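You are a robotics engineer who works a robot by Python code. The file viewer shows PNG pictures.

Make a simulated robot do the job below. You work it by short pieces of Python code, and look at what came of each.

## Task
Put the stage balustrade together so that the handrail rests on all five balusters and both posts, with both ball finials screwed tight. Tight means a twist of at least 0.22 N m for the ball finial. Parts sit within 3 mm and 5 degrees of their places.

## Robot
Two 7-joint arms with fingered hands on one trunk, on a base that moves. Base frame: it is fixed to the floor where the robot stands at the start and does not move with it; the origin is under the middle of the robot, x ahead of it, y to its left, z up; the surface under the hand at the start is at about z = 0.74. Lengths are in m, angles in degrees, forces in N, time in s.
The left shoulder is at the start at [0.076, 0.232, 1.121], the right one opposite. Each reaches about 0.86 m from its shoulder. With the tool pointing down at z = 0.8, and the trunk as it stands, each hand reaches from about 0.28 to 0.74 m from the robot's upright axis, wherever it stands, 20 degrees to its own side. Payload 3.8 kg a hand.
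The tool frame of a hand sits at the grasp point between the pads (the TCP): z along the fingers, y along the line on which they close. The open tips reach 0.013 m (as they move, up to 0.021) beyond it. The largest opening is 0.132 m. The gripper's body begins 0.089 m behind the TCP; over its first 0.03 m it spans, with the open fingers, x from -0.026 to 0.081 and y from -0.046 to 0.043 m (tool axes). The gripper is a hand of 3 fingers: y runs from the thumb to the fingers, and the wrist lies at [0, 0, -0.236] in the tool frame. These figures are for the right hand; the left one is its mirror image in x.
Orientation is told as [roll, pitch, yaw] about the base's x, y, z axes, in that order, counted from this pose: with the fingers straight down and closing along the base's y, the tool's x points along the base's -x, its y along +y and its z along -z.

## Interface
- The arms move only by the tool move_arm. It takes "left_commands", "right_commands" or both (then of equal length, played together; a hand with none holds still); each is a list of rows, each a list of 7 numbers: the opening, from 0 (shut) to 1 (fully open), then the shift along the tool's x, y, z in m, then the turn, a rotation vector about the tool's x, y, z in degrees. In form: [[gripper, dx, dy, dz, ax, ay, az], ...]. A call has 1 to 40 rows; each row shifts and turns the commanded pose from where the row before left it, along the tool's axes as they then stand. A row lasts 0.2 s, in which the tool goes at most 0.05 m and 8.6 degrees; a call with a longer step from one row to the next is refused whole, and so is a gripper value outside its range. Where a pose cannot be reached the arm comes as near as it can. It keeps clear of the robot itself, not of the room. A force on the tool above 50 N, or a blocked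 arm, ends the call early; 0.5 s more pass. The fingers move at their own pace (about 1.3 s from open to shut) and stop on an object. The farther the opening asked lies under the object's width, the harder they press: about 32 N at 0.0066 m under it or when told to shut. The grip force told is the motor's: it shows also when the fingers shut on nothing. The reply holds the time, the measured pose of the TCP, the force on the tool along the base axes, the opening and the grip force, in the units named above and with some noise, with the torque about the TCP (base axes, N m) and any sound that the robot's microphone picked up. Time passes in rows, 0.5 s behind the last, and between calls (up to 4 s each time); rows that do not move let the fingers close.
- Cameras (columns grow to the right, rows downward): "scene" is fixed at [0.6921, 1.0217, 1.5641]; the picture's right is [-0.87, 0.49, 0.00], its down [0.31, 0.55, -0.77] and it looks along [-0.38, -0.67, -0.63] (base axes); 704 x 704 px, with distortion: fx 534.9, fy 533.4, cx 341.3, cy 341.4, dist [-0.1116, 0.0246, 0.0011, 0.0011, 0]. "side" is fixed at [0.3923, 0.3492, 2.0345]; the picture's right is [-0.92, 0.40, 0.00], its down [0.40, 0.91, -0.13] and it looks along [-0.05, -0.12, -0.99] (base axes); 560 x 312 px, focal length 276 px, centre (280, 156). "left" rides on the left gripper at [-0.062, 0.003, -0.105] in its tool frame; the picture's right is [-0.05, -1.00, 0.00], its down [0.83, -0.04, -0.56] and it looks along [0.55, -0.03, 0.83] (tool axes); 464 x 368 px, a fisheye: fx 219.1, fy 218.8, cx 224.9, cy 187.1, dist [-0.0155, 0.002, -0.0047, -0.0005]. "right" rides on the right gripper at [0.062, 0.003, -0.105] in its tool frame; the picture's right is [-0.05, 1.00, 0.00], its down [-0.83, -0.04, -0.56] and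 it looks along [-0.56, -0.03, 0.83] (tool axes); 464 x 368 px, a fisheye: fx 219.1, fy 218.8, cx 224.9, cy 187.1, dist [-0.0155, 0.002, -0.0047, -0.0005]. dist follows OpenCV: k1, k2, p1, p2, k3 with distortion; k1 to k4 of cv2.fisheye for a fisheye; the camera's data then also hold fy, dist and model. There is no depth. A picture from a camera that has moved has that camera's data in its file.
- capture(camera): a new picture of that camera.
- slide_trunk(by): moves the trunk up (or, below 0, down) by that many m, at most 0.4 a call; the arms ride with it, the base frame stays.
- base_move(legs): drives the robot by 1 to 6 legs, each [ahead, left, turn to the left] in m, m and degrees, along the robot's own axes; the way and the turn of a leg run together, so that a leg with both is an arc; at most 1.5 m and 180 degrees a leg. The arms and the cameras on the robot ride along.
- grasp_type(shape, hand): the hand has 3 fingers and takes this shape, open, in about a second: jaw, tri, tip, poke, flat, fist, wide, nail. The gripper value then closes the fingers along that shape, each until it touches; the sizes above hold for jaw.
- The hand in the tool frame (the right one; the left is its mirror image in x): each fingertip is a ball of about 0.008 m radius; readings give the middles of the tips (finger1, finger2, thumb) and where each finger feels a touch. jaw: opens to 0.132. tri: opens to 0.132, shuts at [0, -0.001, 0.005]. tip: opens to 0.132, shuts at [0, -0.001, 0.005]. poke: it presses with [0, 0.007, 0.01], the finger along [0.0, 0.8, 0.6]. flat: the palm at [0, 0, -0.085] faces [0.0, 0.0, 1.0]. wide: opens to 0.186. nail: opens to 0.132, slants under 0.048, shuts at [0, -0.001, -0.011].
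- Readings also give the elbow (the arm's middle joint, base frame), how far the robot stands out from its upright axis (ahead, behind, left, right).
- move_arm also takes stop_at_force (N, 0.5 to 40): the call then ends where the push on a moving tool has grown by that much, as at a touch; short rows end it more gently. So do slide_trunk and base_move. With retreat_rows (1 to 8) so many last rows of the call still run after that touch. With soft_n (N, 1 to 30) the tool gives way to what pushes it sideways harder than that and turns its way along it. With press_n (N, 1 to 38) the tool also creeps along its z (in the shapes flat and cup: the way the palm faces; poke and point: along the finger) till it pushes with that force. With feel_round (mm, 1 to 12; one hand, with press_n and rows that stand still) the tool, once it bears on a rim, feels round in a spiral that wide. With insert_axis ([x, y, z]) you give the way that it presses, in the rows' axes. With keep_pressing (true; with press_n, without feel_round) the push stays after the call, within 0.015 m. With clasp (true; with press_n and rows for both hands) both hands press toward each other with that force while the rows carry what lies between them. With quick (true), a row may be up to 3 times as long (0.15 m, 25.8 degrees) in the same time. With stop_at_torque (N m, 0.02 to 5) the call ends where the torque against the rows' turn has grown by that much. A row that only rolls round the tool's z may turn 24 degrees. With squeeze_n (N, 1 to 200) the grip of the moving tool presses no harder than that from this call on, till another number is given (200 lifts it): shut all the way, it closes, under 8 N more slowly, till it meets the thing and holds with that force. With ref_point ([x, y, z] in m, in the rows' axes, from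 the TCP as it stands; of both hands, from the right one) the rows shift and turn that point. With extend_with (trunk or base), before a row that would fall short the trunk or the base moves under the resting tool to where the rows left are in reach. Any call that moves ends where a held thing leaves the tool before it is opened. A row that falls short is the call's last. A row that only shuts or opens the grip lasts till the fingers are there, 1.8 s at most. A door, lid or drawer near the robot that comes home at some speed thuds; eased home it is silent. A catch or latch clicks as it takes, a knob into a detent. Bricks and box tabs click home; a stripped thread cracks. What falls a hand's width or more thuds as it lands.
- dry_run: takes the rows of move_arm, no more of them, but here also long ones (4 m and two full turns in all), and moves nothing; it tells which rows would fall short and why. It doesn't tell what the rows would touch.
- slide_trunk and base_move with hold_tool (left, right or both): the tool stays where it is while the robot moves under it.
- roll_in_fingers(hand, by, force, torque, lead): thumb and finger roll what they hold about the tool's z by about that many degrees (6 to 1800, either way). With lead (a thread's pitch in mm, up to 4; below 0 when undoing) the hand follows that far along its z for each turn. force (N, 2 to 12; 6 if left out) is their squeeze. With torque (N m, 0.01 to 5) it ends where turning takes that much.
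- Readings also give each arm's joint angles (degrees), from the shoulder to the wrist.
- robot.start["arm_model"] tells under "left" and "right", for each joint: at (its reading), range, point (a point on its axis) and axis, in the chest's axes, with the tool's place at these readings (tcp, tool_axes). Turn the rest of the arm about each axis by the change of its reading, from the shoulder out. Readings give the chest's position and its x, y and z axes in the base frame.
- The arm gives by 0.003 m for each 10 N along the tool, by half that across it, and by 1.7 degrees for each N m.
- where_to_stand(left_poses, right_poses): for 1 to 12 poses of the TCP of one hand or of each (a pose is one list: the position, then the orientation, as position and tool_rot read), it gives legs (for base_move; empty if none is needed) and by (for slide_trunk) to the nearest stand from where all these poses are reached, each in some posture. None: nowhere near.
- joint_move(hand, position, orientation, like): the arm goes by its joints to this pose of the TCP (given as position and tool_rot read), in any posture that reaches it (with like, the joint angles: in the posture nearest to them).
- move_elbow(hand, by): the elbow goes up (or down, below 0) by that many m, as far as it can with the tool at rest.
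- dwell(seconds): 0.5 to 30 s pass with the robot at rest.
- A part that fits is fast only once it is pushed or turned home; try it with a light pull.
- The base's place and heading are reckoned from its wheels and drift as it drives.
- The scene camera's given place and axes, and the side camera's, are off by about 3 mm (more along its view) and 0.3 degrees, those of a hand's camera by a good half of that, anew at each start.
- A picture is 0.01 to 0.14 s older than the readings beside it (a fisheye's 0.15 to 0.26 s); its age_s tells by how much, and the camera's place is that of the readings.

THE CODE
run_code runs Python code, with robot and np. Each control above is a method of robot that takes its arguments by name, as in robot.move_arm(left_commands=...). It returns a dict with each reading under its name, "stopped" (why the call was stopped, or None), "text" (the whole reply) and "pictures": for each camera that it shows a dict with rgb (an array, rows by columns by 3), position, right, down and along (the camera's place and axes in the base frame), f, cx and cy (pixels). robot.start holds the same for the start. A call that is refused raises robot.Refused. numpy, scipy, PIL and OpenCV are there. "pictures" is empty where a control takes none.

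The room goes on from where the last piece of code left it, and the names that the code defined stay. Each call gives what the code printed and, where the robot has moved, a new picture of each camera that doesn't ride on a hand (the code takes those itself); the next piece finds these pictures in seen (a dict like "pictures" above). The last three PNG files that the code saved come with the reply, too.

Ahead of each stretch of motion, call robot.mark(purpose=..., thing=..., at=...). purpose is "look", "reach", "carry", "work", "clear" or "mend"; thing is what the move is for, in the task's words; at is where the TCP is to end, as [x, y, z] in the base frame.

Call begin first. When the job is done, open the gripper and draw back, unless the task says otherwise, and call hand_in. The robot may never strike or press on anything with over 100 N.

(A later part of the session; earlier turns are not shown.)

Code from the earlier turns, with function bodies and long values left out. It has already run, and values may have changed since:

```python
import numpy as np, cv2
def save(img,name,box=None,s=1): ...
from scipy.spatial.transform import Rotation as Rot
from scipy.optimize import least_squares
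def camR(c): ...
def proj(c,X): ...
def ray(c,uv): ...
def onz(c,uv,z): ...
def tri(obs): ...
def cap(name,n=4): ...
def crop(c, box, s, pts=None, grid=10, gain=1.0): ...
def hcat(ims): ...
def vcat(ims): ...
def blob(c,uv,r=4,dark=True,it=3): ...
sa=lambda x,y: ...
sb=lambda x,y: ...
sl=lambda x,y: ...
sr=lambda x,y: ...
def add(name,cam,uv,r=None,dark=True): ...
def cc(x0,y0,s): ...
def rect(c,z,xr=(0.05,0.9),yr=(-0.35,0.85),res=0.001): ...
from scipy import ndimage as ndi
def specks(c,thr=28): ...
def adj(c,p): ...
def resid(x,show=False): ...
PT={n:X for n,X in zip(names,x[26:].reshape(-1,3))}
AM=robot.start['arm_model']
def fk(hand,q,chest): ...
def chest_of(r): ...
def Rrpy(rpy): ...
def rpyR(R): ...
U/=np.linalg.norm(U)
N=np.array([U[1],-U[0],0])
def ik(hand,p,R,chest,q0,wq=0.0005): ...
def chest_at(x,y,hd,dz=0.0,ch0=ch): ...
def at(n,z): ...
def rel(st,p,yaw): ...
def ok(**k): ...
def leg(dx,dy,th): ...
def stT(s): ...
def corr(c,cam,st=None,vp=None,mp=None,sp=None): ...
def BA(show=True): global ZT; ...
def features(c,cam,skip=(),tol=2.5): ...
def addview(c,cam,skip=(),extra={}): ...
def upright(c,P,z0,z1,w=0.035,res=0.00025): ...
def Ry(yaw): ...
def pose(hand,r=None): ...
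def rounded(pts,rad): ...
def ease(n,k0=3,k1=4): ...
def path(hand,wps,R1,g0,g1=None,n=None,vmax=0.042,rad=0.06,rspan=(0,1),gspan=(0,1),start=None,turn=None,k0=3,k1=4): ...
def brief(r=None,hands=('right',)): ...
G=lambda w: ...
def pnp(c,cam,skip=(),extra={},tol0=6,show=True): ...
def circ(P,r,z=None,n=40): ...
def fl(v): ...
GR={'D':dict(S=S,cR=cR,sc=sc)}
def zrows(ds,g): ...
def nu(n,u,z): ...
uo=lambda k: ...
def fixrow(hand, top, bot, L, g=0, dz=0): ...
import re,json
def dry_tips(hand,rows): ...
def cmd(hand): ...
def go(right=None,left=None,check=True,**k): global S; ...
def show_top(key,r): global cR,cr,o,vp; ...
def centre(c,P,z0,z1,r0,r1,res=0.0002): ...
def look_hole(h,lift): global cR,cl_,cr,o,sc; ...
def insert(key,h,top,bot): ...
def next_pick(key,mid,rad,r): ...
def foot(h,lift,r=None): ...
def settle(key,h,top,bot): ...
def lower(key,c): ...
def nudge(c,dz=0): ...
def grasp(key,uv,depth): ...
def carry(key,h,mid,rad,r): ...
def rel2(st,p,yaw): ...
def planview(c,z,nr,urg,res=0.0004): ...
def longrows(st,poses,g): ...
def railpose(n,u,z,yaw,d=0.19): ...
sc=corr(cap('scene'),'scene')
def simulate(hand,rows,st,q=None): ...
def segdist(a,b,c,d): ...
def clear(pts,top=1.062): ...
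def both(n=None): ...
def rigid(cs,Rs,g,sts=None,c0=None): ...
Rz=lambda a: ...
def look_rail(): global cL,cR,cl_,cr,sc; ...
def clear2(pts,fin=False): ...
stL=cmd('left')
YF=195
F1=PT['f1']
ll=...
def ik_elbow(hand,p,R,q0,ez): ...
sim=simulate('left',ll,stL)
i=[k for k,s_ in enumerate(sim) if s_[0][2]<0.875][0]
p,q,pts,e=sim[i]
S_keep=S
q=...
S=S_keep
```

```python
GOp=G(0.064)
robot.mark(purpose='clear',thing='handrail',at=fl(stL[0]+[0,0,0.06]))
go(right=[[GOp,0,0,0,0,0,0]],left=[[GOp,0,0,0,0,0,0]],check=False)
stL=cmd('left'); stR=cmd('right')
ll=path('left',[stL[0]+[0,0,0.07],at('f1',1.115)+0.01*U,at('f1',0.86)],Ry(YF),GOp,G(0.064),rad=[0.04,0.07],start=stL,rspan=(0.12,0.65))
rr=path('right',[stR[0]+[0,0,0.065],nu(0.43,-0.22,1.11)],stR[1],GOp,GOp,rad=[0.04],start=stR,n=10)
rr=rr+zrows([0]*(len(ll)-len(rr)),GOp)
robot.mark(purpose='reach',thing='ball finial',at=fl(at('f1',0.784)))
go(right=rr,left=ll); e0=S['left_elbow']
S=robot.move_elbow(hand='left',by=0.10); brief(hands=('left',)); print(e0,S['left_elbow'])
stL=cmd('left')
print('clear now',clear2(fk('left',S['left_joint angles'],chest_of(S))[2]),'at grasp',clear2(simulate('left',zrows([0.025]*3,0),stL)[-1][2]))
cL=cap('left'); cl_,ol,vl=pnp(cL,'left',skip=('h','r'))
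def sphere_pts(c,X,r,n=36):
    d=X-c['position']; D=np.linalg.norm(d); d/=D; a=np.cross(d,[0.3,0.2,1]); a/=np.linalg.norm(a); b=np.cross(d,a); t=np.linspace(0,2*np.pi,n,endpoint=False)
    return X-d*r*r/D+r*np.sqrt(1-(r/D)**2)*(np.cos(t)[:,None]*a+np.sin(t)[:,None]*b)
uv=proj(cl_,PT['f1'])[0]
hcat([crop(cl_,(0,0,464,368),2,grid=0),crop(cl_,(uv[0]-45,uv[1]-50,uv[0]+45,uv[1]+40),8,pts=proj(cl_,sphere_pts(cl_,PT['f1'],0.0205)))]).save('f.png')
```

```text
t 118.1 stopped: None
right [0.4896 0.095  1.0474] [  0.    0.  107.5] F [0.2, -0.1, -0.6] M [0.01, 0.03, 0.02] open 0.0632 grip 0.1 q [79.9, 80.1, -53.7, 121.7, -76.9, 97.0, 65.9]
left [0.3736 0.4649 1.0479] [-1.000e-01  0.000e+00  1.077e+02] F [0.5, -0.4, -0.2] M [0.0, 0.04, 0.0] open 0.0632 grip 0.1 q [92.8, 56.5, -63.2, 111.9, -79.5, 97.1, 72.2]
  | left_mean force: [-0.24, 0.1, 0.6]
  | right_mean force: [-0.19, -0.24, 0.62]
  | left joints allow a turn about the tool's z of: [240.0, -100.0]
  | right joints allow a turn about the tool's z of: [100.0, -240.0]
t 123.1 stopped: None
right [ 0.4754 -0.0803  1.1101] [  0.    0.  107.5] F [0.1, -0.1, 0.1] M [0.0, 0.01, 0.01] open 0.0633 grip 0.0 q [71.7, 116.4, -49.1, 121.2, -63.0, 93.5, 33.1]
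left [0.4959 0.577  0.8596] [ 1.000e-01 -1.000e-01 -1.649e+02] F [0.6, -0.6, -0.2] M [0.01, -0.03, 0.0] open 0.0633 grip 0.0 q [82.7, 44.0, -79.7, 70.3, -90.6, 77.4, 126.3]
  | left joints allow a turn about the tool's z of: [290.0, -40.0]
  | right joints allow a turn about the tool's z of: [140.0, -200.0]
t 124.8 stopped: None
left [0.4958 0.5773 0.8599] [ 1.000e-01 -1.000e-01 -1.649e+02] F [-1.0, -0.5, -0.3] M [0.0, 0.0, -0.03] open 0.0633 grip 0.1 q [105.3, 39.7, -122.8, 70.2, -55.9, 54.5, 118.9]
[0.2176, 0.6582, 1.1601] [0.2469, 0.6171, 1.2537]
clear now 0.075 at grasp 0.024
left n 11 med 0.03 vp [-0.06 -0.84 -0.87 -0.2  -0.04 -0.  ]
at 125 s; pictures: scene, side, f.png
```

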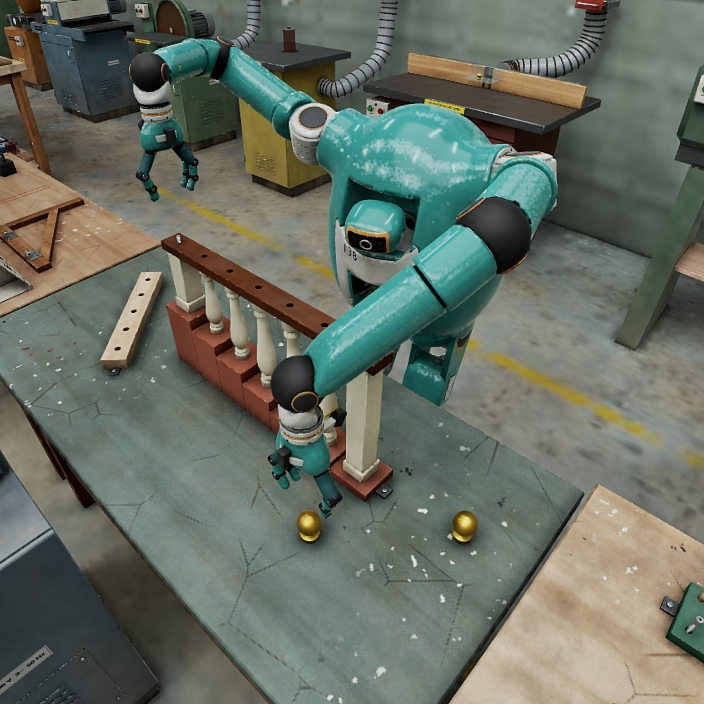

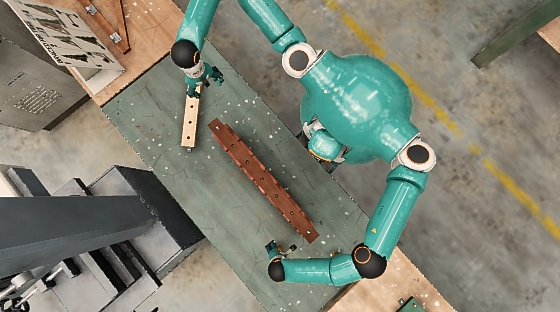

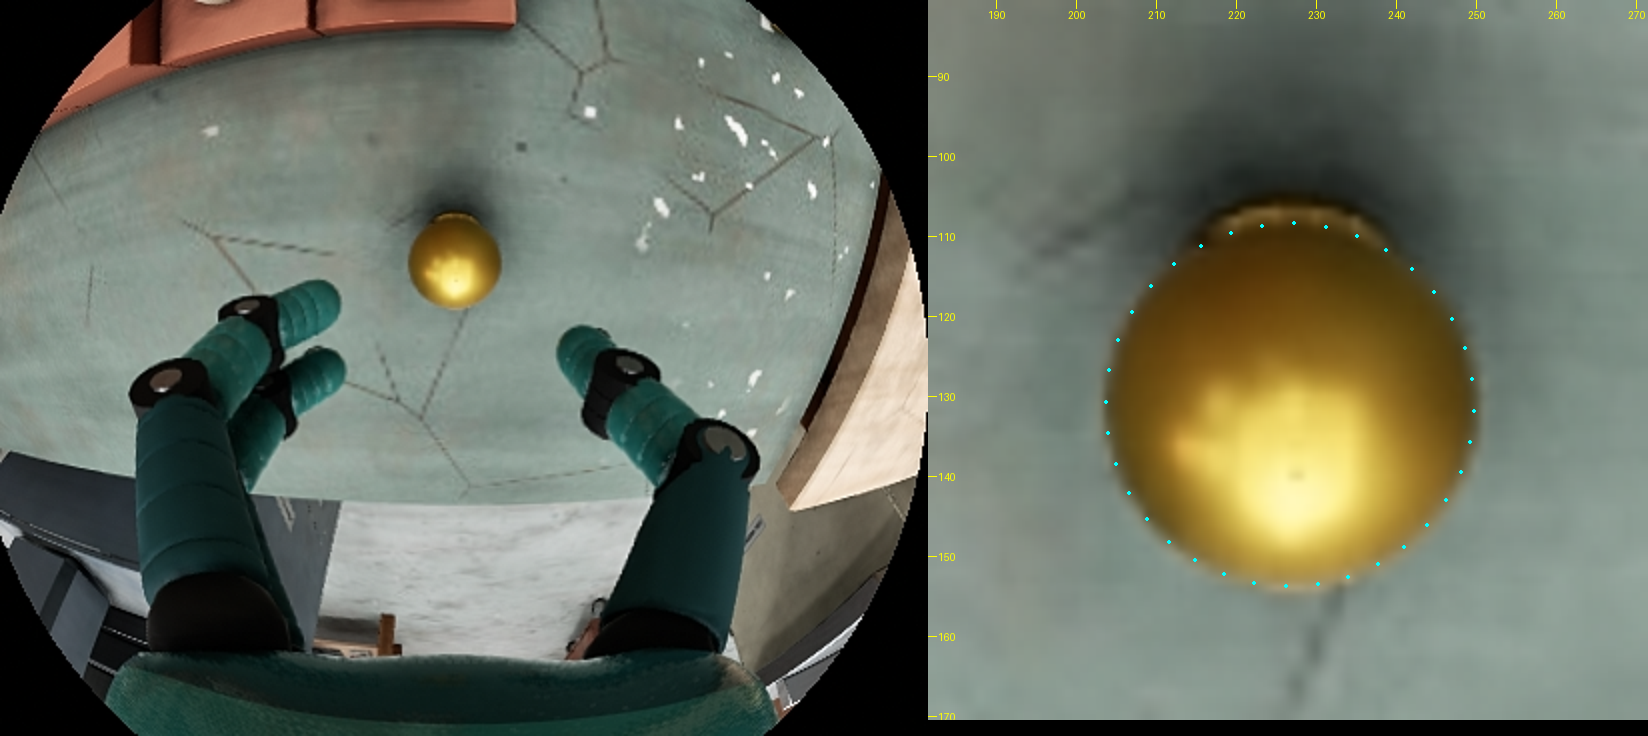

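```python
RB=0.021
def ballfit(c,X,r=RB,show=False):
    # centre direction of the brass ball from its outline
    im=c['rgb'].astype(np.float32); d=X-c['position']; D=np.linalg.norm(d); d/=D
    for it in range(3):
        a=np.cross(d,[0.3,0.2,1]); a/=np.linalg.norm(a); b=np.cross(d,a); al=np.arcsin(r/D); E=[]
        for t in np.linspace(0,2*np.pi,72,endpoint=False):
            ths=al*np.linspace(0.75,1.25,61); v=np.cos(t)*a+np.sin(t)*b
            dirs=np.cos(ths)[:,None]*d+np.sin(ths)[:,None]*v; uv=proj(c,c['position']+dirs).astype(np.float32)
            px=cv2.remap(im,uv[None,:,0],uv[None,:,1],cv2.INTER_LINEAR)[0]
            gold=lambda p:(p[0]>p[2]*1.6+8) and (p[1]>p[0]*0.62) and (p[0]>=p[1])
            if not gold(px[:6].mean(0)) or gold(px[-6:].mean(0)): continue
            g=np.linalg.norm(ndi.gaussian_filter1d(px,2,axis=0,order=1),axis=1); i=g[6:-6].argmax()+6; E.append(dirs[i])
        E=np.array(E)
        s=least_squares(lambda x:np.arccos(np.clip(E@((d+x[0]*a+x[1]*b)/np.linalg.norm(d+x[0]*a+x[1]*b)),-1,1))-x[2],[0,0,al],loss='cauchy',f_scale=0.25/c['f'],x_scale=1e-3)
        d=d+s.x[0]*a+s.x[1]*b; d/=np.linalg.norm(d)
    if show: print('n',len(E),'radius at that range',round(np.sin(s.x[2])*D*1000,2),'res px',round(np.median(abs(s.fun))*c['f'],2))
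    return proj(c,c['position']+d)[0]
sc=corr(cap('scene'),'scene')
X,e=tri([(cl_,ballfit(cl_,PT['f1'],show=True)),(sc,ballfit(sc,PT['f1'],show=True))]); print(X.round(4),e)
def grab_ball(X,yaw):
    p,R=pose('left'); st=cmd('left'); err=cl_['position']-corr(cL,'left')['position']
    tgt=X-Ry(yaw)@np.array([0,0.001,0])+[0,0,0.0042]+(st[0]-p)*0.6-err*0.6; print('target',tgt.round(4))
    robot.mark(purpose='reach',thing='ball finial',at=fl(tgt))
    rows=path('left',[tgt+[0,0,0.03],tgt],Ry(yaw),G(0.064),G(0.058),n=8,rad=0.02,start=st,k0=2,k1=5)
    go(left=rows+[[G(0.058),0,0,0,0,0,0],[0,0,0,0,0,0,0]],squeeze_n=26); print(S['left_fingertips'])
grab_ball(X,YF)
print('clear',clear2(fk('left',S['left_joint angles'],chest_of(S))[2]))
cL=cap('left'); GR['f1']=dict(S=S,cL=cL,X=X); sc=corr(cap('scene'),'scene')
hcat([crop(cL,(150,90,310,240),5),crop(sc,(270,480,350,560),9)]).save('f.png')
```

```text
n 72 radius at that range 20.74 res px 0.29
n 56 radius at that range 20.38 res px 0.2
[0.4976 0.5782 0.7782] [array([-0.1,  0.1]), array([0.1, 0. ])]
target [0.4988 0.5801 0.7825]
t 128.5 stopped: None
left [0.4986 0.5793 0.7821] [ 1.000e-01 -1.000e-01 -1.649e+02] F [0.2, -0.2, 0.2] M [-0.01, 0.01, 0.01] open 0.0339 grip 20.4 q [96.2, 34.1, -122.7, 61.7, -57.3, 50.3, 116.8]
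  | left_mean force: [0.06, 0.06, -0.28]
  | left_touch: [[-0.009, 0.0197, 0.0045], [0.0093, 0.0188, 0.0045], [-0.0004, -0.0195, 0.0047]]
  | right_mean force: [0.15, 0.02, 0.16]
  | left joints allow a turn about the tool's z of: [290.0, -70.0]
[[-0.0119, 0.0254, 0.0046], [0.0123, 0.0241, 0.0053], [-0.0003, -0.0259, 0.0032]]
clear 0.023
at 128 s; pictures: scene, side, f.png
```

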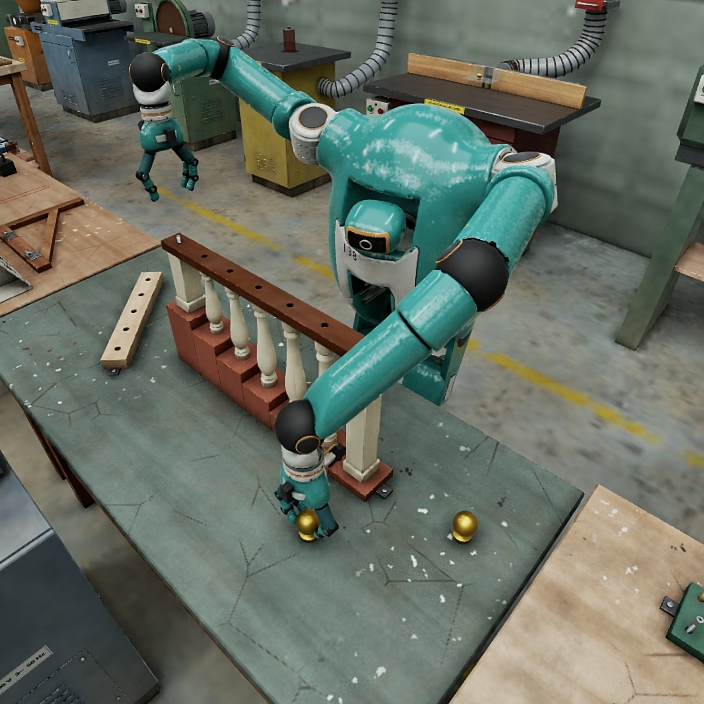

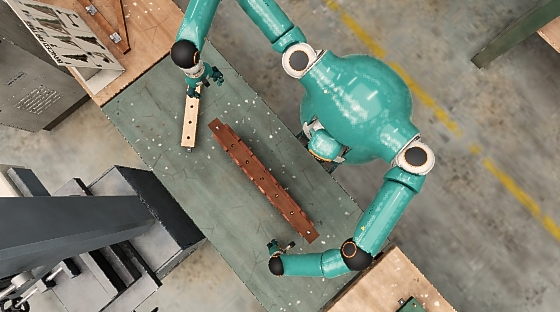

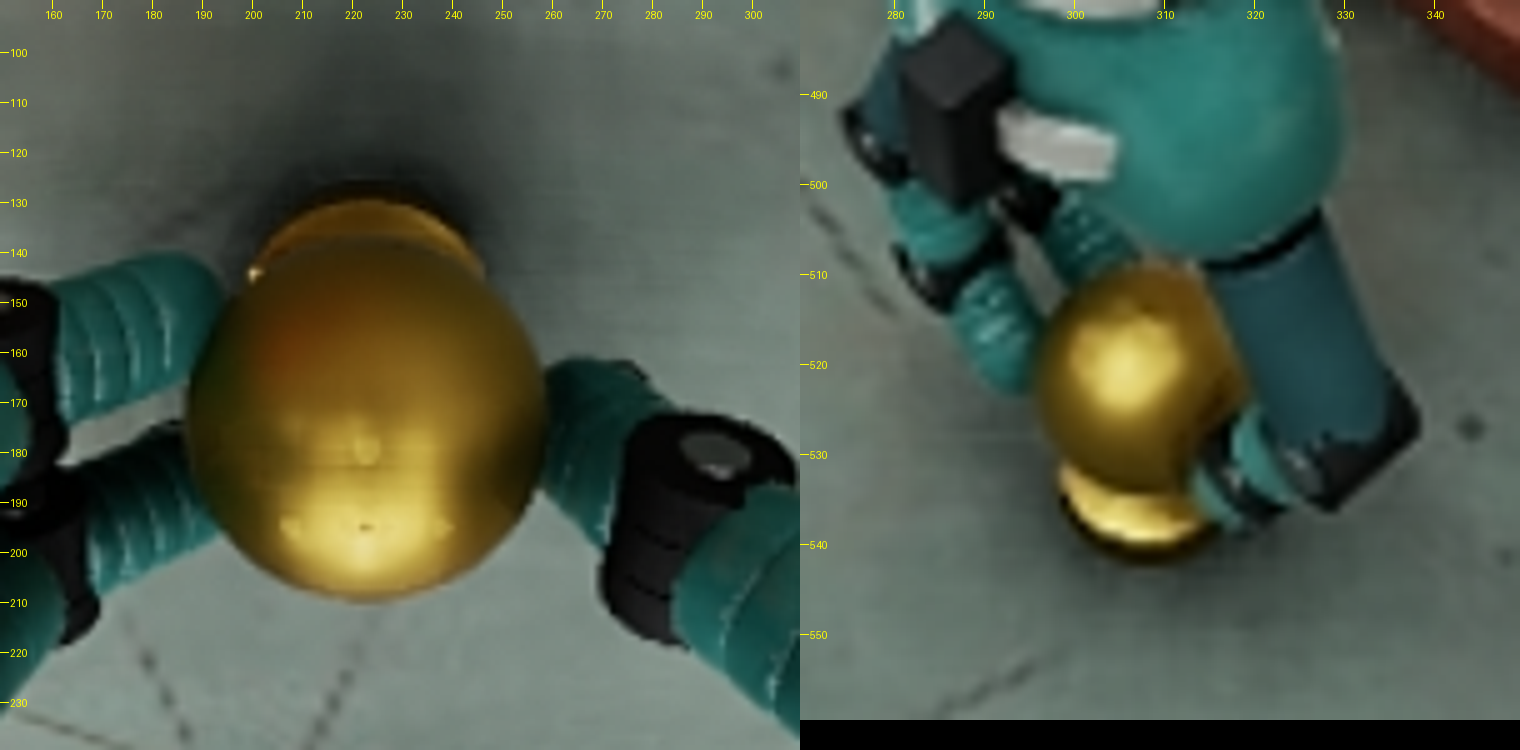

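```python
STUD={'s6':np.r_[(PT['h5']+(PT['h5']-PT['h1'])/0.32*0.085)[:2],1.062],'s0':np.r_[(PT['h1']-(PT['h5']-PT['h1'])/0.32*0.085)[:2],1.062]}
print(STUD,PT['s6s'],PT['s0s'])
st=cmd('left'); tgt=np.r_[STUD['s6'][:2],1.110]-Ry(YF)@np.array([0,0.001,0])
rows=path('left',[np.r_[st[0][:2],1.14],tgt+[0,0,0.03],tgt],Ry(YF),0,rad=[0.08,0.025],start=st,k0=4,k1=7)
robot.mark(purpose='carry',thing='ball finial',at=fl(tgt))
go(left=rows+zrows([0,0,0],0))
def look_fin(k):
    global cL,cl_,sc,XB
    cL=cap('left'); sc=corr(cap('scene'),'scene'); cl_,ol,vl=pnp(cL,'left',skip=('h','r')); p,R=pose('left'); X0=p+R@np.array([0,0.001,0.004])
    c0=corr(cL,'left'); ul=ballfit(c0,X0); us=ballfit(sc,X0)
    XB,e=tri([(cl_,ul),(sc,us)]); print('ball',XB.round(4),e,'minus stud mm',((XB-STUD[k])*1000).round(1),'in tool',(R.T@(onz(c0,ul,X0[2])-p)*1000).round(1))
    P=STUD[k]; zb=XB[2]-0.0385
    pts=np.vstack([sphere_pts(cl_,XB,RB),circ(XB,0.017,zb,30)])
    hcat([crop(cl_,(120,60,330,270),4,pts=proj(cl_,pts)),upright(sc,P,1.02,1.16,res=0.00017)]).save('f.png')
look_fin('s6')
```

```text
{'s6': array([0.35798978, 0.51400709, 1.062     ]), 's0': array([0.50552116, 0.04740893, 1.062     ])} [0.35735017 0.51480753 1.03031564] [0.50484318 0.04797594 1.03053336]
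t 132.8 stopped: None
left [0.3567 0.5142 1.1101] [ 1.000e-01 -1.000e-01 -1.649e+02] F [0.0, -0.7, -0.2] M [-0.01, -0.02, -0.01] open 0.0334 grip 25.9 q [141.4, 65.0, -120.8, 109.3, -51.4, 71.6, 135.6]
  | left_mean force: [-0.07, 0.09, -0.6]
  | left_touch: [[-0.0098, 0.0204, 0.0029], [0.01, 0.0189, 0.0028], [-0.0012, -0.0194, 0.0038]]
  | right_mean force: [0.12, 0.12, 0.08]
  | left joints allow a turn about the tool's z of: [320.0, -50.0]
left n 29 med 0.07 vp [ 0.3   0.33  0.48  0.01 -0.05 -0.08]
ball [0.3571 0.5125 1.1087] [array([ 0.2, -0.1]), array([-0.1, -0. ])] minus stud mm [-0.9 -1.5 46.7] in tool [1.1 2.  4. ]
at 133 s; pictures: scene, side, f.png
```

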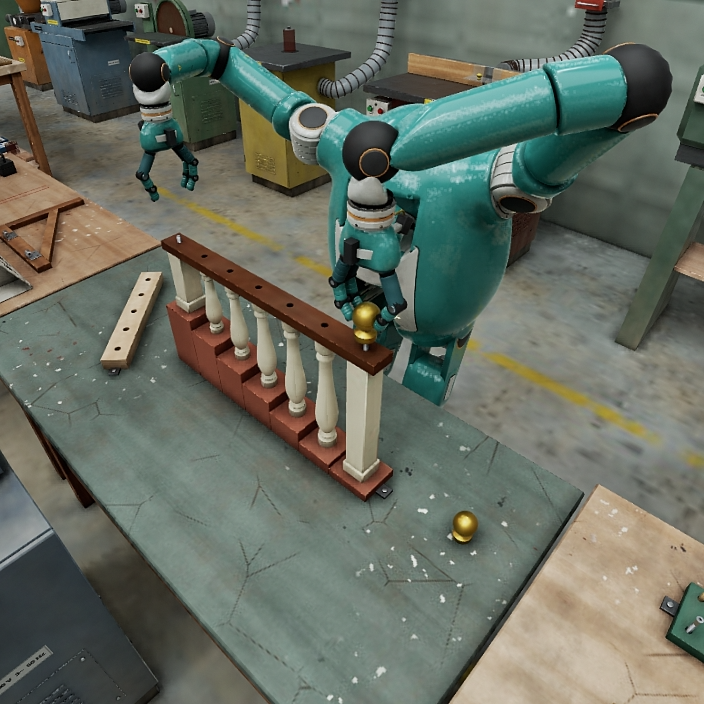

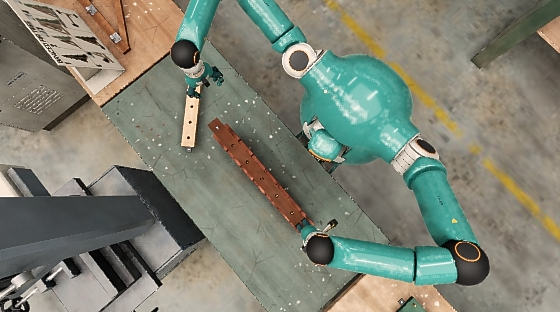

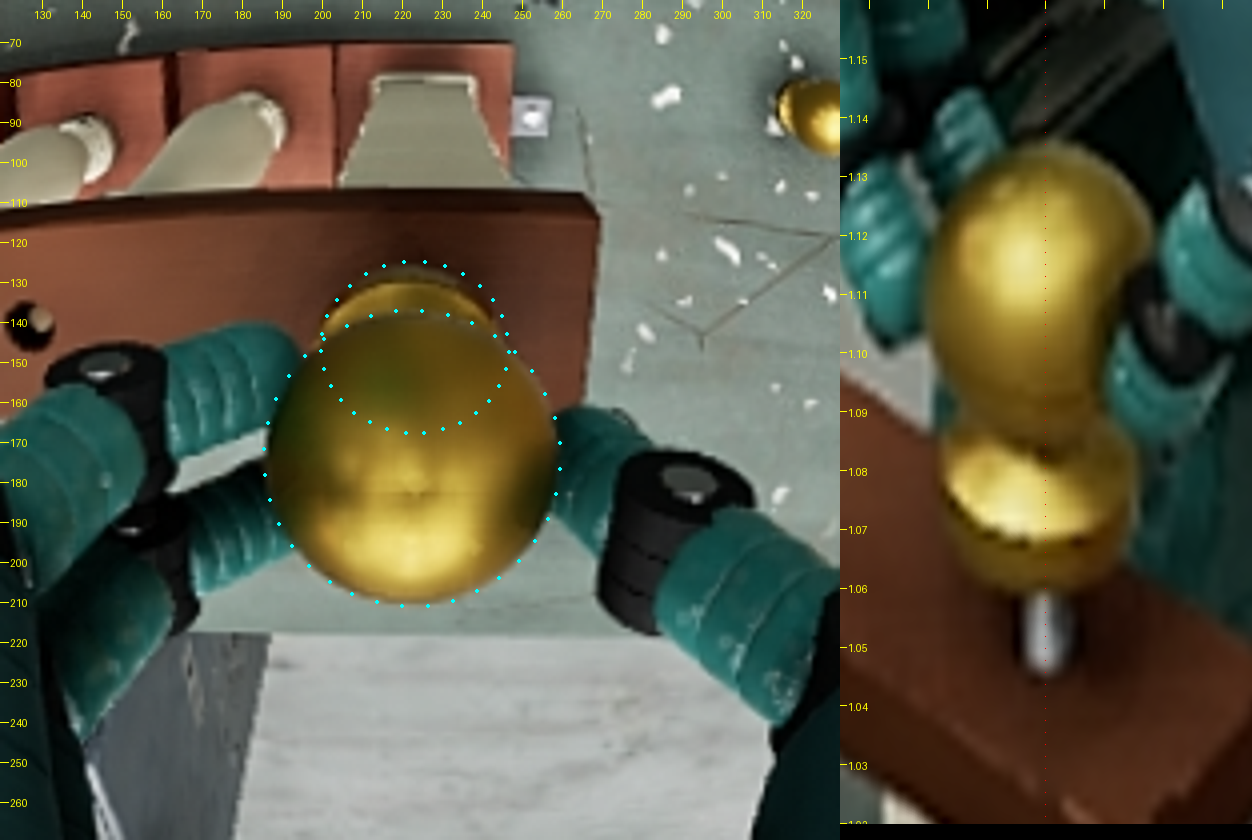

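```python
STUD['s6'][:2]=[0.3578,0.5143]; STUD['s0'][:2]=[0.5049,0.0474]
p,R=pose('left'); v=R.T@np.array([0.0005,0.0021,-0.003])
go(left=[[0,*map(float,v*0.5),0,0,0]]*2+zrows([0.001,0.002,0.002,0.002,0.002,0.002,0.002,0.002,0.002],0),stop_at_force=3,check=False)
look_fin('s6')
```

```text
t 135.5 stopped: stopped in row 11 (left hand): the force on the tool changed by as much as was asked; the commanded pose now lies on the row's line, as far along as the tool got
left [0.3567 0.518  1.0961] [-1.00e-01  0.00e+00 -1.65e+02] F [0.5, 0.5, 0.1] M [0.11, 0.06, 0.0] open 0.0336 grip 25.7 q [142.6, 64.5, -123.5, 110.6, -51.8, 69.0, 135.5]
  | left_touch: [[-0.0094, 0.0214, 0.0034], [0.0091, 0.0191, 0.0032], [0.0001, -0.0184, 0.0033]]
  | left joints allow a turn about the tool's z of: [320.0, -50.0]
  | stopped in row 11 (left hand): the force on the tool changed by as much as was asked; the commanded pose now lies on the row's line, as far along as the tool got
left n 24 med 0.06 vp [ 1.16 -0.39 -0.39  0.08 -0.12 -0.09]
ball [0.3574 0.5145 1.0945] [array([-0.2,  0.1]), array([0.1, 0. ])] minus stud mm [-0.4  0.2 32.5] in tool [1.8 4.3 4. ]
at 135 s; pictures: scene, side, f.png
```

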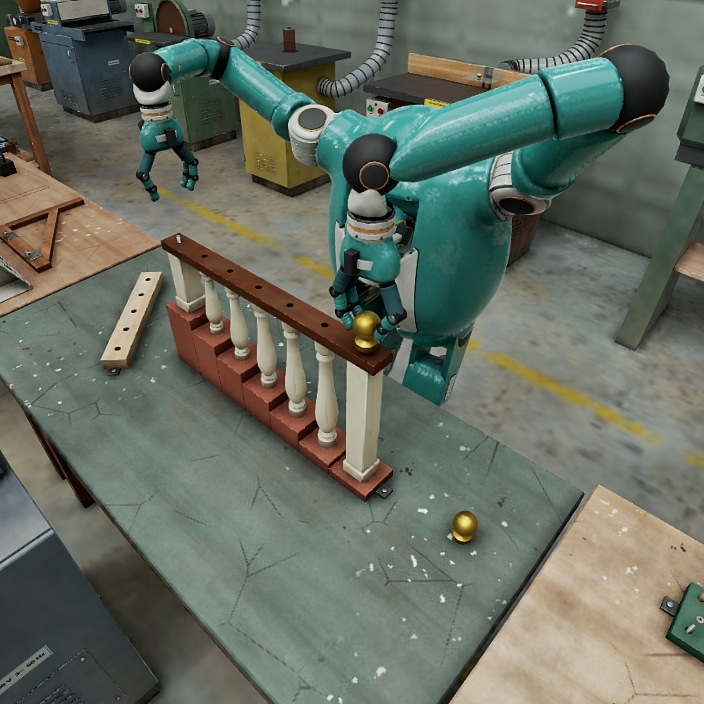

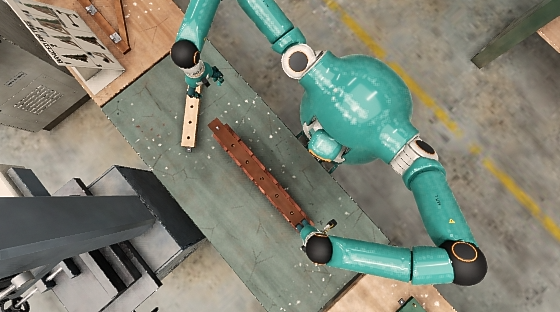

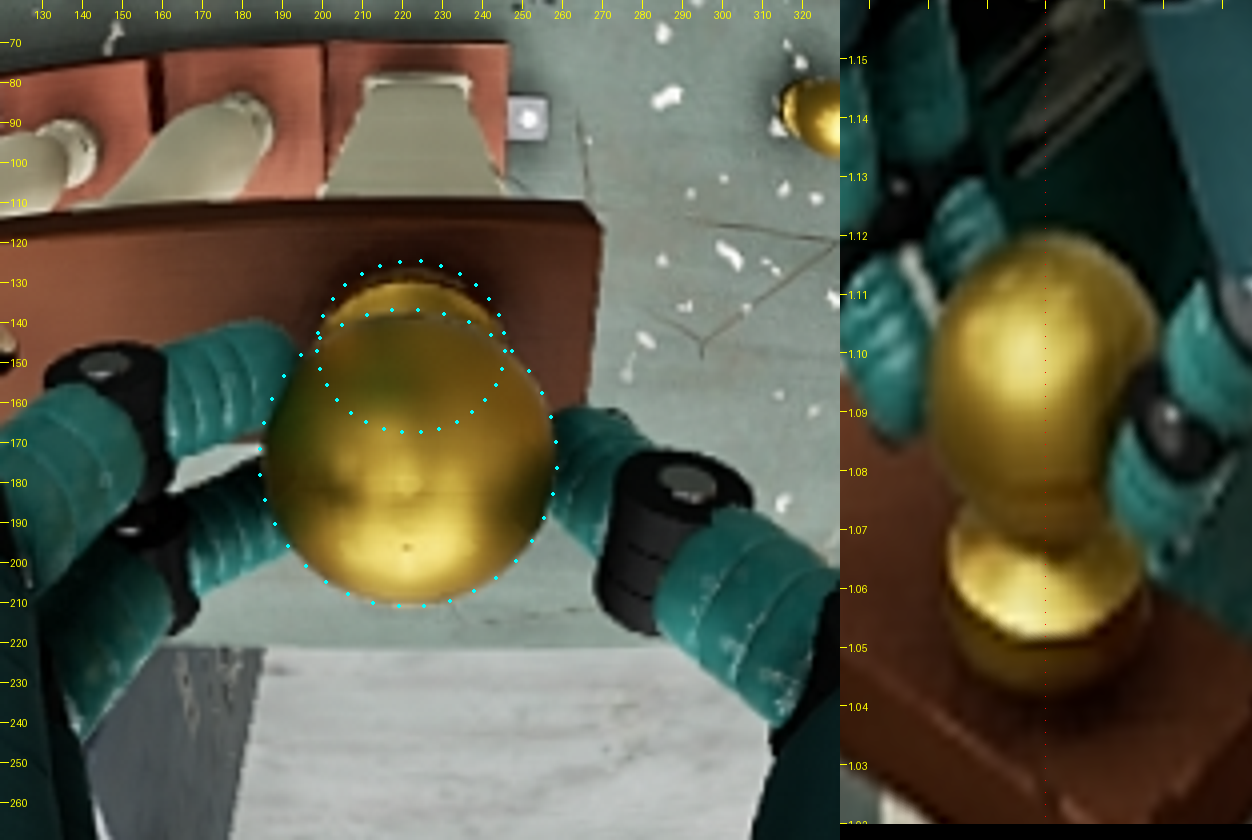

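```python
REF=[0.001,0.0015,0.0]
def spin(total,g,step=22):
    n=int(np.ceil(abs(total)/step))+1; e=np.diff(np.r_[0,ease(n,1.2,1.6)])
    while abs(e*total).max()>23.5: n+=1; e=np.diff(np.r_[0,ease(n,1.2,1.6)])
    return [[g,0,0,0,0,0,float(a)] for a in e*total]
robot.mark(purpose='work',thing='ball finial',at=fl(pose('left')[0]))
go(left=spin(295,0),press_n=3,stop_at_torque=0.2,ref_point=REF,check=False)
look_fin('s6')
```

```text
t 139.2 stopped: None
left [0.3559 0.5165 1.0935] [  -0.3    0.2 -100.3] F [-4.4, 1.5, 1.1] M [0.02, 0.14, 0.02] open 0.0337 grip 25.9 q [104.4, 68.5, -72.2, 111.4, -70.0, 94.3, -145.3]
  | left_touch: [[-0.0083, 0.0209, 0.0026], [0.0096, 0.0186, 0.0027], [-0.0012, -0.0195, 0.0041]]
  | left joints allow a turn about the tool's z of: [30.0, -340.0]
left n 5 med 0.04 vp [ 0.4  -0.09  0.11 -0.06  0.88 -2.01]
ball [0.3564 0.5141 1.0934] [array([-1.2, -0.5]), array([ 0.5, -0.1])] minus stud mm [-1.4 -0.2 31.4] in tool [0.2 2.2 4. ]
at 139 s; pictures: scene, side, f.png
```

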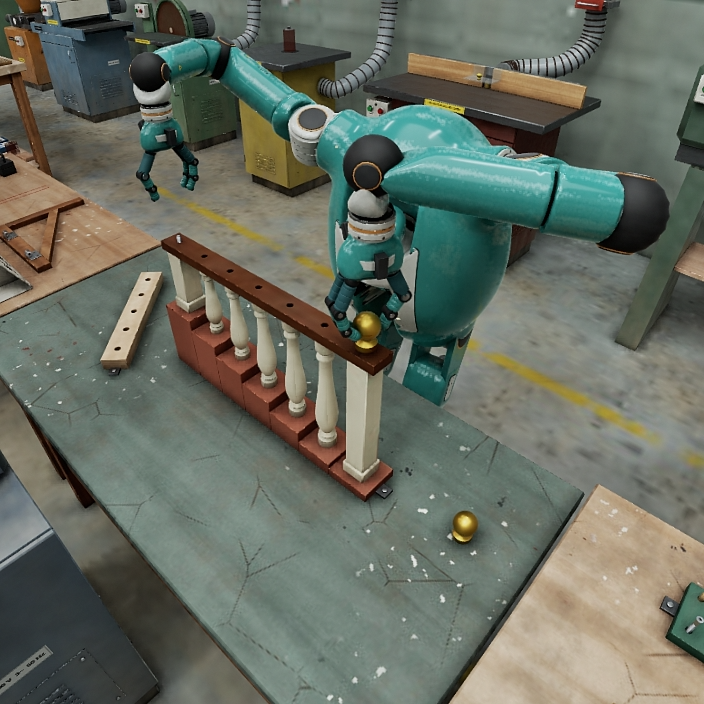

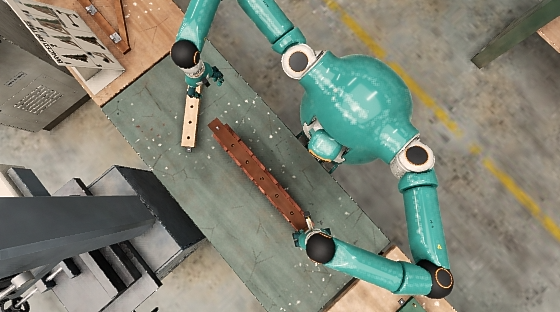

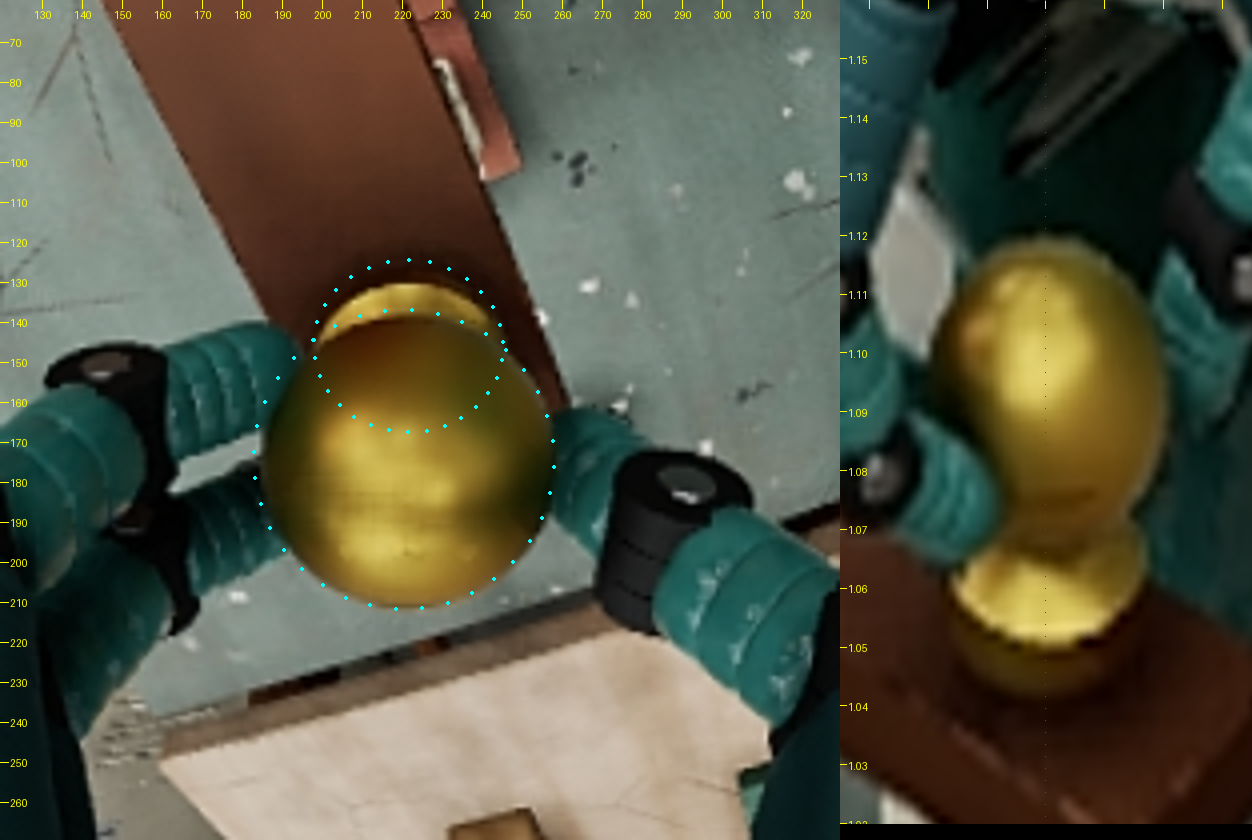

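```python
def ballz(k):
    sc=corr(cap('scene'),'scene'); P=STUD[k]; uv=ballfit(sc,np.r_[P[:2],pose('left')[0][2]-0.002]); d=ray(sc,uv)
    t=((P-sc['position'])[:2]@d[:2])/(d[:2]@d[:2]); X=sc['position']+t*d; return round(X[2],4),round(np.linalg.norm((X-P)[:2])*1000,1)
def allow(hand='left'):
    return json.loads(re.search(hand+r" joints allow a turn about the tool's z of: (\[.*?\])",S['text']).group(1))
def line(tag,k):
    p,R=pose('left'); print(tag,'t',S['time'],p.round(4),rpyR(R).round(1),'F',S['left_wrist_force'],'M',S['left_moment'],'j7',S['left_joint angles'][6],'grip',S['left_grip_force'],'ball',ballz(k),'|',S['stopped'],[l for l in S['text'].split('\n') if 'sound' in l or 'heard' in l or 'short' in l])
def stroke(k,back=315,fwd=315,tq=0.15,shift=(0,0,0)):
    global S
    GS=G(0.053); rows=spin(-back,GS); p,R=pose('left')
    rows[0][1:4]=list(map(float,R.T@np.array(shift)))
    S=robot.move_arm(left_commands=[[GS,0,0,0,0,0,0]]+rows,ref_point=REF); line('back',k)
    S=robot.move_arm(left_commands=[[0,0,0,0,0,0,0]]+spin(fwd,0),press_n=2.5,stop_at_torque=tq,ref_point=REF); line('turn',k)
    return S['stopped']
print(ballz('s6'))
robot.mark(purpose='work',thing='ball finial',at=fl(pose('left')[0]))
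stroke('s6',300,315,shift=(-0.0004,0,0))
look_fin('s6')
```

```text
(np.float64(1.0938), np.float64(0.3))
back t 144.1 [0.3577 0.5171 1.0928] [   0.2    0.2 -159.9] F [-0.6, -0.2, -1.5] M [0.01, 0.01, -0.03] j7 147.0 grip 0.0 ball (np.float64(1.0938), np.float64(0.0)) | None []
turn t 149.7 [0.356  0.5157 1.0892] [-1.000e-01  2.000e-01 -1.152e+02] F [-1.0, 1.6, -0.5] M [0.05, -0.06, 0.04] j7 -158.1 grip 26.0 ball (np.float64(1.0928), np.float64(0.3)) | None []
left n 9 med 0.04 vp [ 0.97 -0.93 -0.64 -0.05  0.83 -1.02]
ball [0.3582 0.5176 1.0879] [array([0.7, 0.1]), array([-0.3,  0. ])] minus stud mm [ 0.4  3.3 25.9] in tool [5.3 4.2 4. ]
at 150 s; pictures: scene, side, f.png
```

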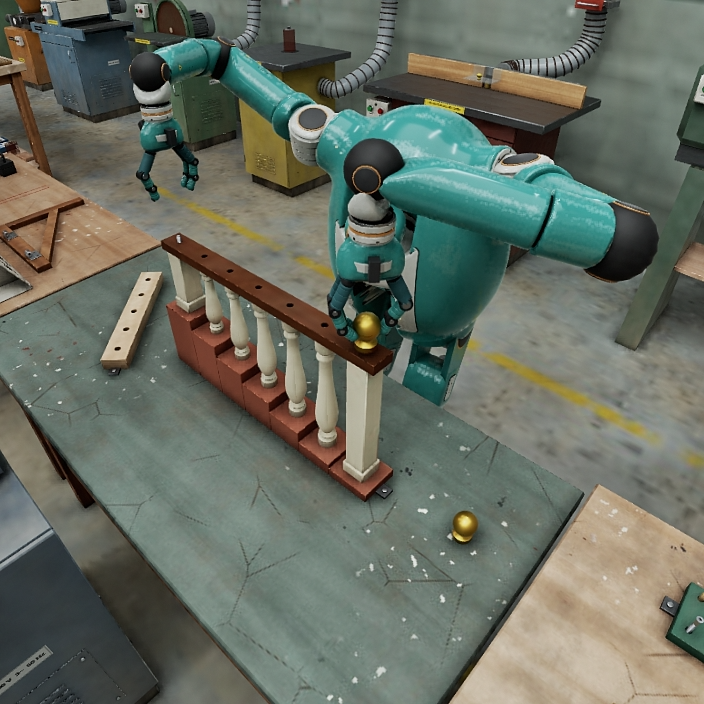

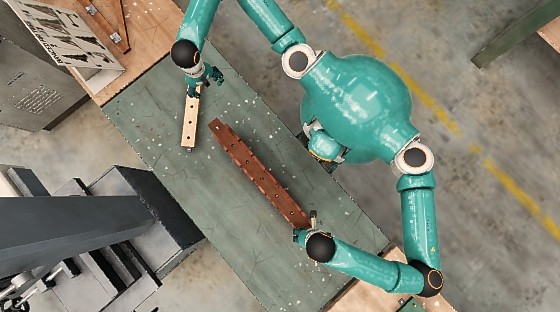

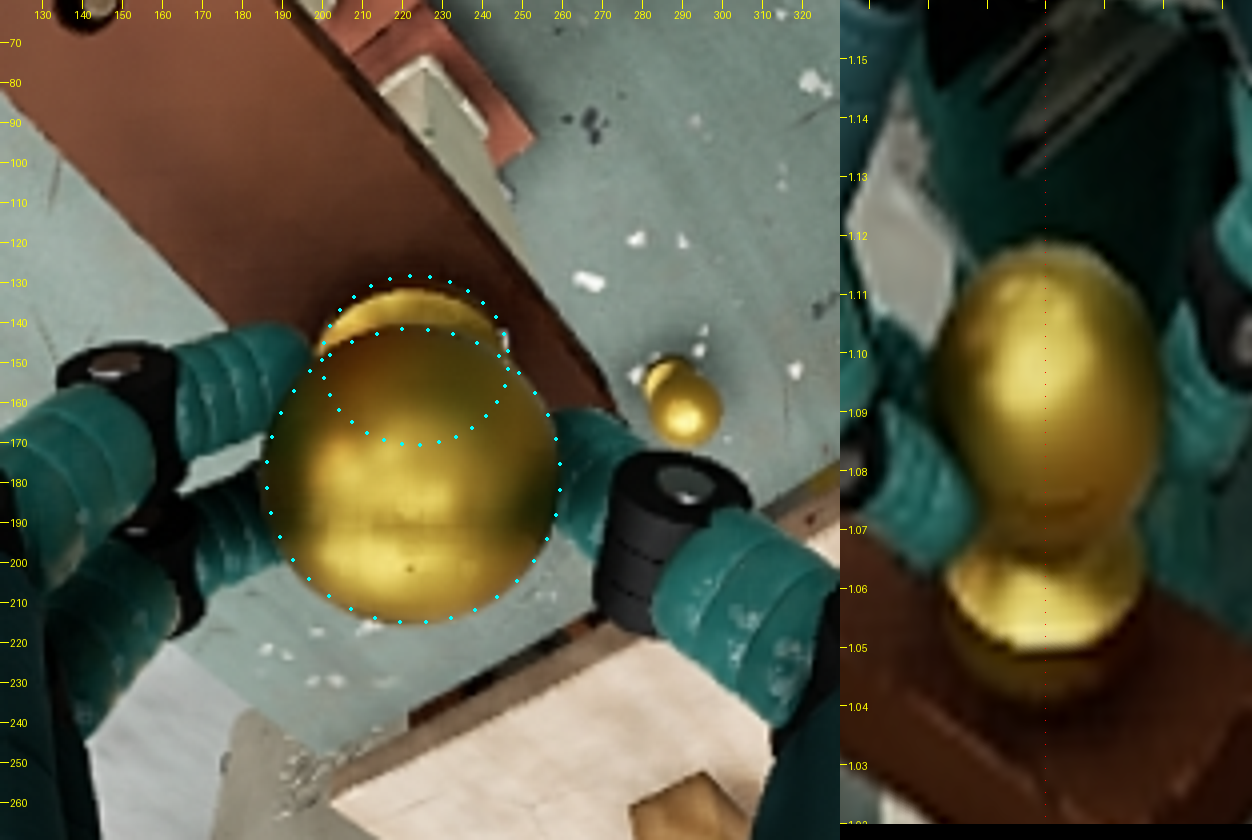

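```python
def stroke(k,back=320,fwd=320,tq=0.12):
    global S
    GS=G(0.053); p,R=pose('left'); zb=ballz(k)[0]; dz=float(np.clip(zb+0.0012-p[2],-0.003,0.007))
    S=robot.move_arm(left_commands=[[GS,0,0,0,0,0,0],[GS,0,0,-dz,0,0,-6]]+spin(-(back-6),GS),ref_point=REF); line('back',k)
    S=robot.move_arm(left_commands=[[0,0,0,0,0,0,0]]+spin(fwd,0),stop_at_torque=tq,ref_point=REF); line('turn',k)
    return S['stopped']
for i in range(3):
    if stroke('s6'): break
```

```text
back t 154.5 [0.3571 0.517  1.0929] [-1.000e-01  1.000e-01 -1.549e+02] F [-0.6, -0.8, -0.2] M [0.03, 0.0, 0.0] j7 155.6 grip 0.0 ball (np.float64(1.0925), np.float64(0.0)) | None []
turn t 159.0 [0.3556 0.5169 1.0909] [-2.00e-01  1.00e-01 -1.15e+02] F [-3.3, 2.3, -1.9] M [-0.05, -0.09, 0.09] j7 -157.7 grip 26.9 ball (np.float64(1.0916), np.float64(0.3)) | None []
back t 163.9 [0.3567 0.5164 1.0949] [-1.000e-01  0.000e+00 -1.548e+02] F [0.4, 0.0, -0.6] M [0.01, 0.02, -0.01] j7 155.6 grip 0.1 ball (np.float64(1.0914), np.float64(0.2)) | None []
turn t 168.8 [0.357  0.5164 1.0954] [   0.2    0.2 -115.3] F [-2.8, 0.9, -0.6] M [-0.04, 0.02, 0.02] j7 -158.2 grip 26.0 ball (np.float64(1.0904), np.float64(0.1)) | None []
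back t 173.6 [0.3568 0.5163 1.0918] [ 0.000e+00 -1.000e-01 -1.549e+02] F [-0.4, 0.8, -0.5] M [0.0, -0.01, 0.03] j7 155.8 grip 0.0 ball (np.float64(1.0904), np.float64(0.0)) | None []
turn t 177.6 [0.3554 0.5151 1.0895] [ -0.4   0.3 -45.6] F [0.3, -1.6, -0.2] M [-0.02, 0.06, -0.31] j7 -89.5 grip 26.1 ball (np.float64(1.0892), np.float64(3.8)) | stopped in row 15 (left hand): the torque grew by the amount asked; the commanded pose is now the measured one []
at 178 s; pictures: scene, side
```

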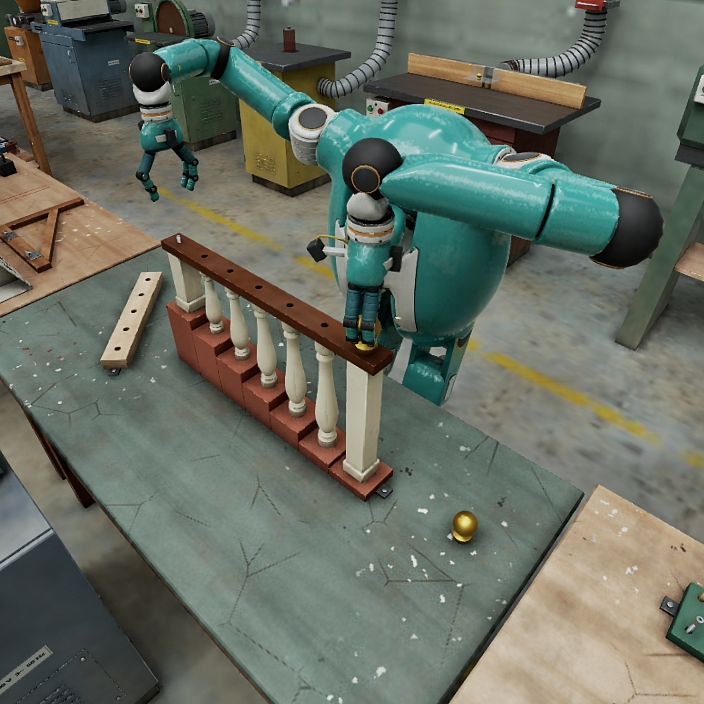

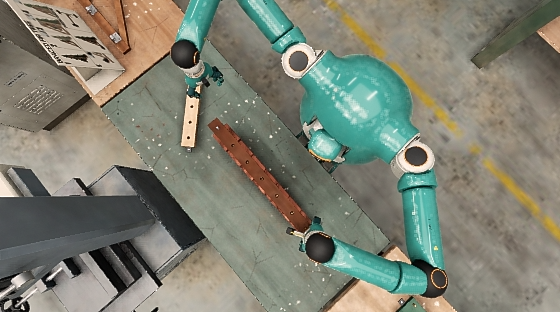

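```python
print(S['text'])
S=robot.dwell(seconds=0.5); print([l for l in S['text'].split('\n') if l.startswith('left') or 'sound' in l])
print(rpyR(cmd('left')[1]))
look_fin('s6')
```

```text
time: 177.6
left_position: [0.3566, 0.5159, 1.0895]
left_tool_rot: [-0.4, 0.3, -45.7]
left_wrist_force: [0.3, -1.6, -0.2]
left_moment: [-0.02, 0.06, -0.31]
left_opening: 0.0316
left_grip_force: 26.1
left_shape: jaw
left_fingertips: [[-0.012, 0.0234, 0.0051], [0.0111, 0.0231, 0.004], [-0.0004, -0.0238, 0.0032]]
left_touch: [[-0.0088, 0.0201, 0.0038], [0.0089, 0.0186, 0.0046], [0.0004, -0.0186, 0.0033]]
left_joint angles: [99.2, 67.0, -66.6, 111.2, -71.9, 97.0, -89.5]
left_elbow: [0.1329, 0.7112, 1.2786]
right_position: [0.4755, -0.0805, 1.1101]
right_tool_rot: [0.0, 0.0, 107.4]
right_wrist_force: [-0.1, -0.2, -0.3]
right_moment: [0.0, -0.01, 0.01]
right_opening: 0.0633
right_grip_force: 0.0
right_shape: jaw
right_fingertips: [[0.0123, 0.0396, 0.0052], [-0.0121, 0.0402, 0.0053], [0.0001, -0.0414, 0.0033]]
right_joint angles: [71.9, 116.9, -48.8, 121.4, -62.6, 93.5, 33.0]
right_elbow: [0.2675, -0.2914, 1.315]
left joints allow a turn about the tool's z of: [80.0, -270.0]
trunk travel left (down, up): [-0.479, 0.002]
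robot x, y, heading: [0.0508, 0.2005, 21.9]
stands out: [0.465, 0.28, 0.503, 0.614]
chest position: [0.0367, 0.1962, 1.1822]
chest axes: [[0.9203, 0.3678, -0.133], [-0.3711, 0.9286, 0.0], [0.1235, 0.0494, 0.9911]]
stopped in row 15 (left hand): the torque grew by the amount asked; the commanded pose is now the measured one
['left_position: [0.3566, 0.5159, 1.0895]', 'left_tool_rot: [-0.4, 0.3, -45.8]', 'left_wrist_force: [-0.5, 1.3, 0.2]', 'left_mean force: [-0.46, -0.64, -0.01]', 'left_moment: [-0.01, 0.04, -0.26]', 'left_opening: 0.0317', 'left_grip_force: 25.7', 'left_shape: jaw', 'left_fingertips: [[-0.012, 0.0234, 0.0051], [0.0111, 0.0231, 0.004], [-0.0004, -0.0238, 0.0032]]', 'left_touch: [[-0.0084, 0.02, 0.0041], [0.0089, 0.0184, 0.0035], [-0.0006, -0.019, 0.0031]]', 'left_joint angles: [99.3, 67.0, -66.6, 111.2, -72.0, 97.0, -89.6]', 'left_elbow: [0.1329, 0.7112, 1.2786]']
[ -0.30558294   0.17829908 -45.17267512]
left n 13 med 0.03 vp [ 3.31 -1.39  0.23 -0.03 -0.04 -0.08]
ball [0.3548 0.5144 1.0876] [array([1.2, 2.2]), array([-0.8,  0.5])] minus stud mm [-3.   0.1 25.6] in tool [1.3 2.9 4. ]
at 178 s; pictures: scene, side, f.png
```

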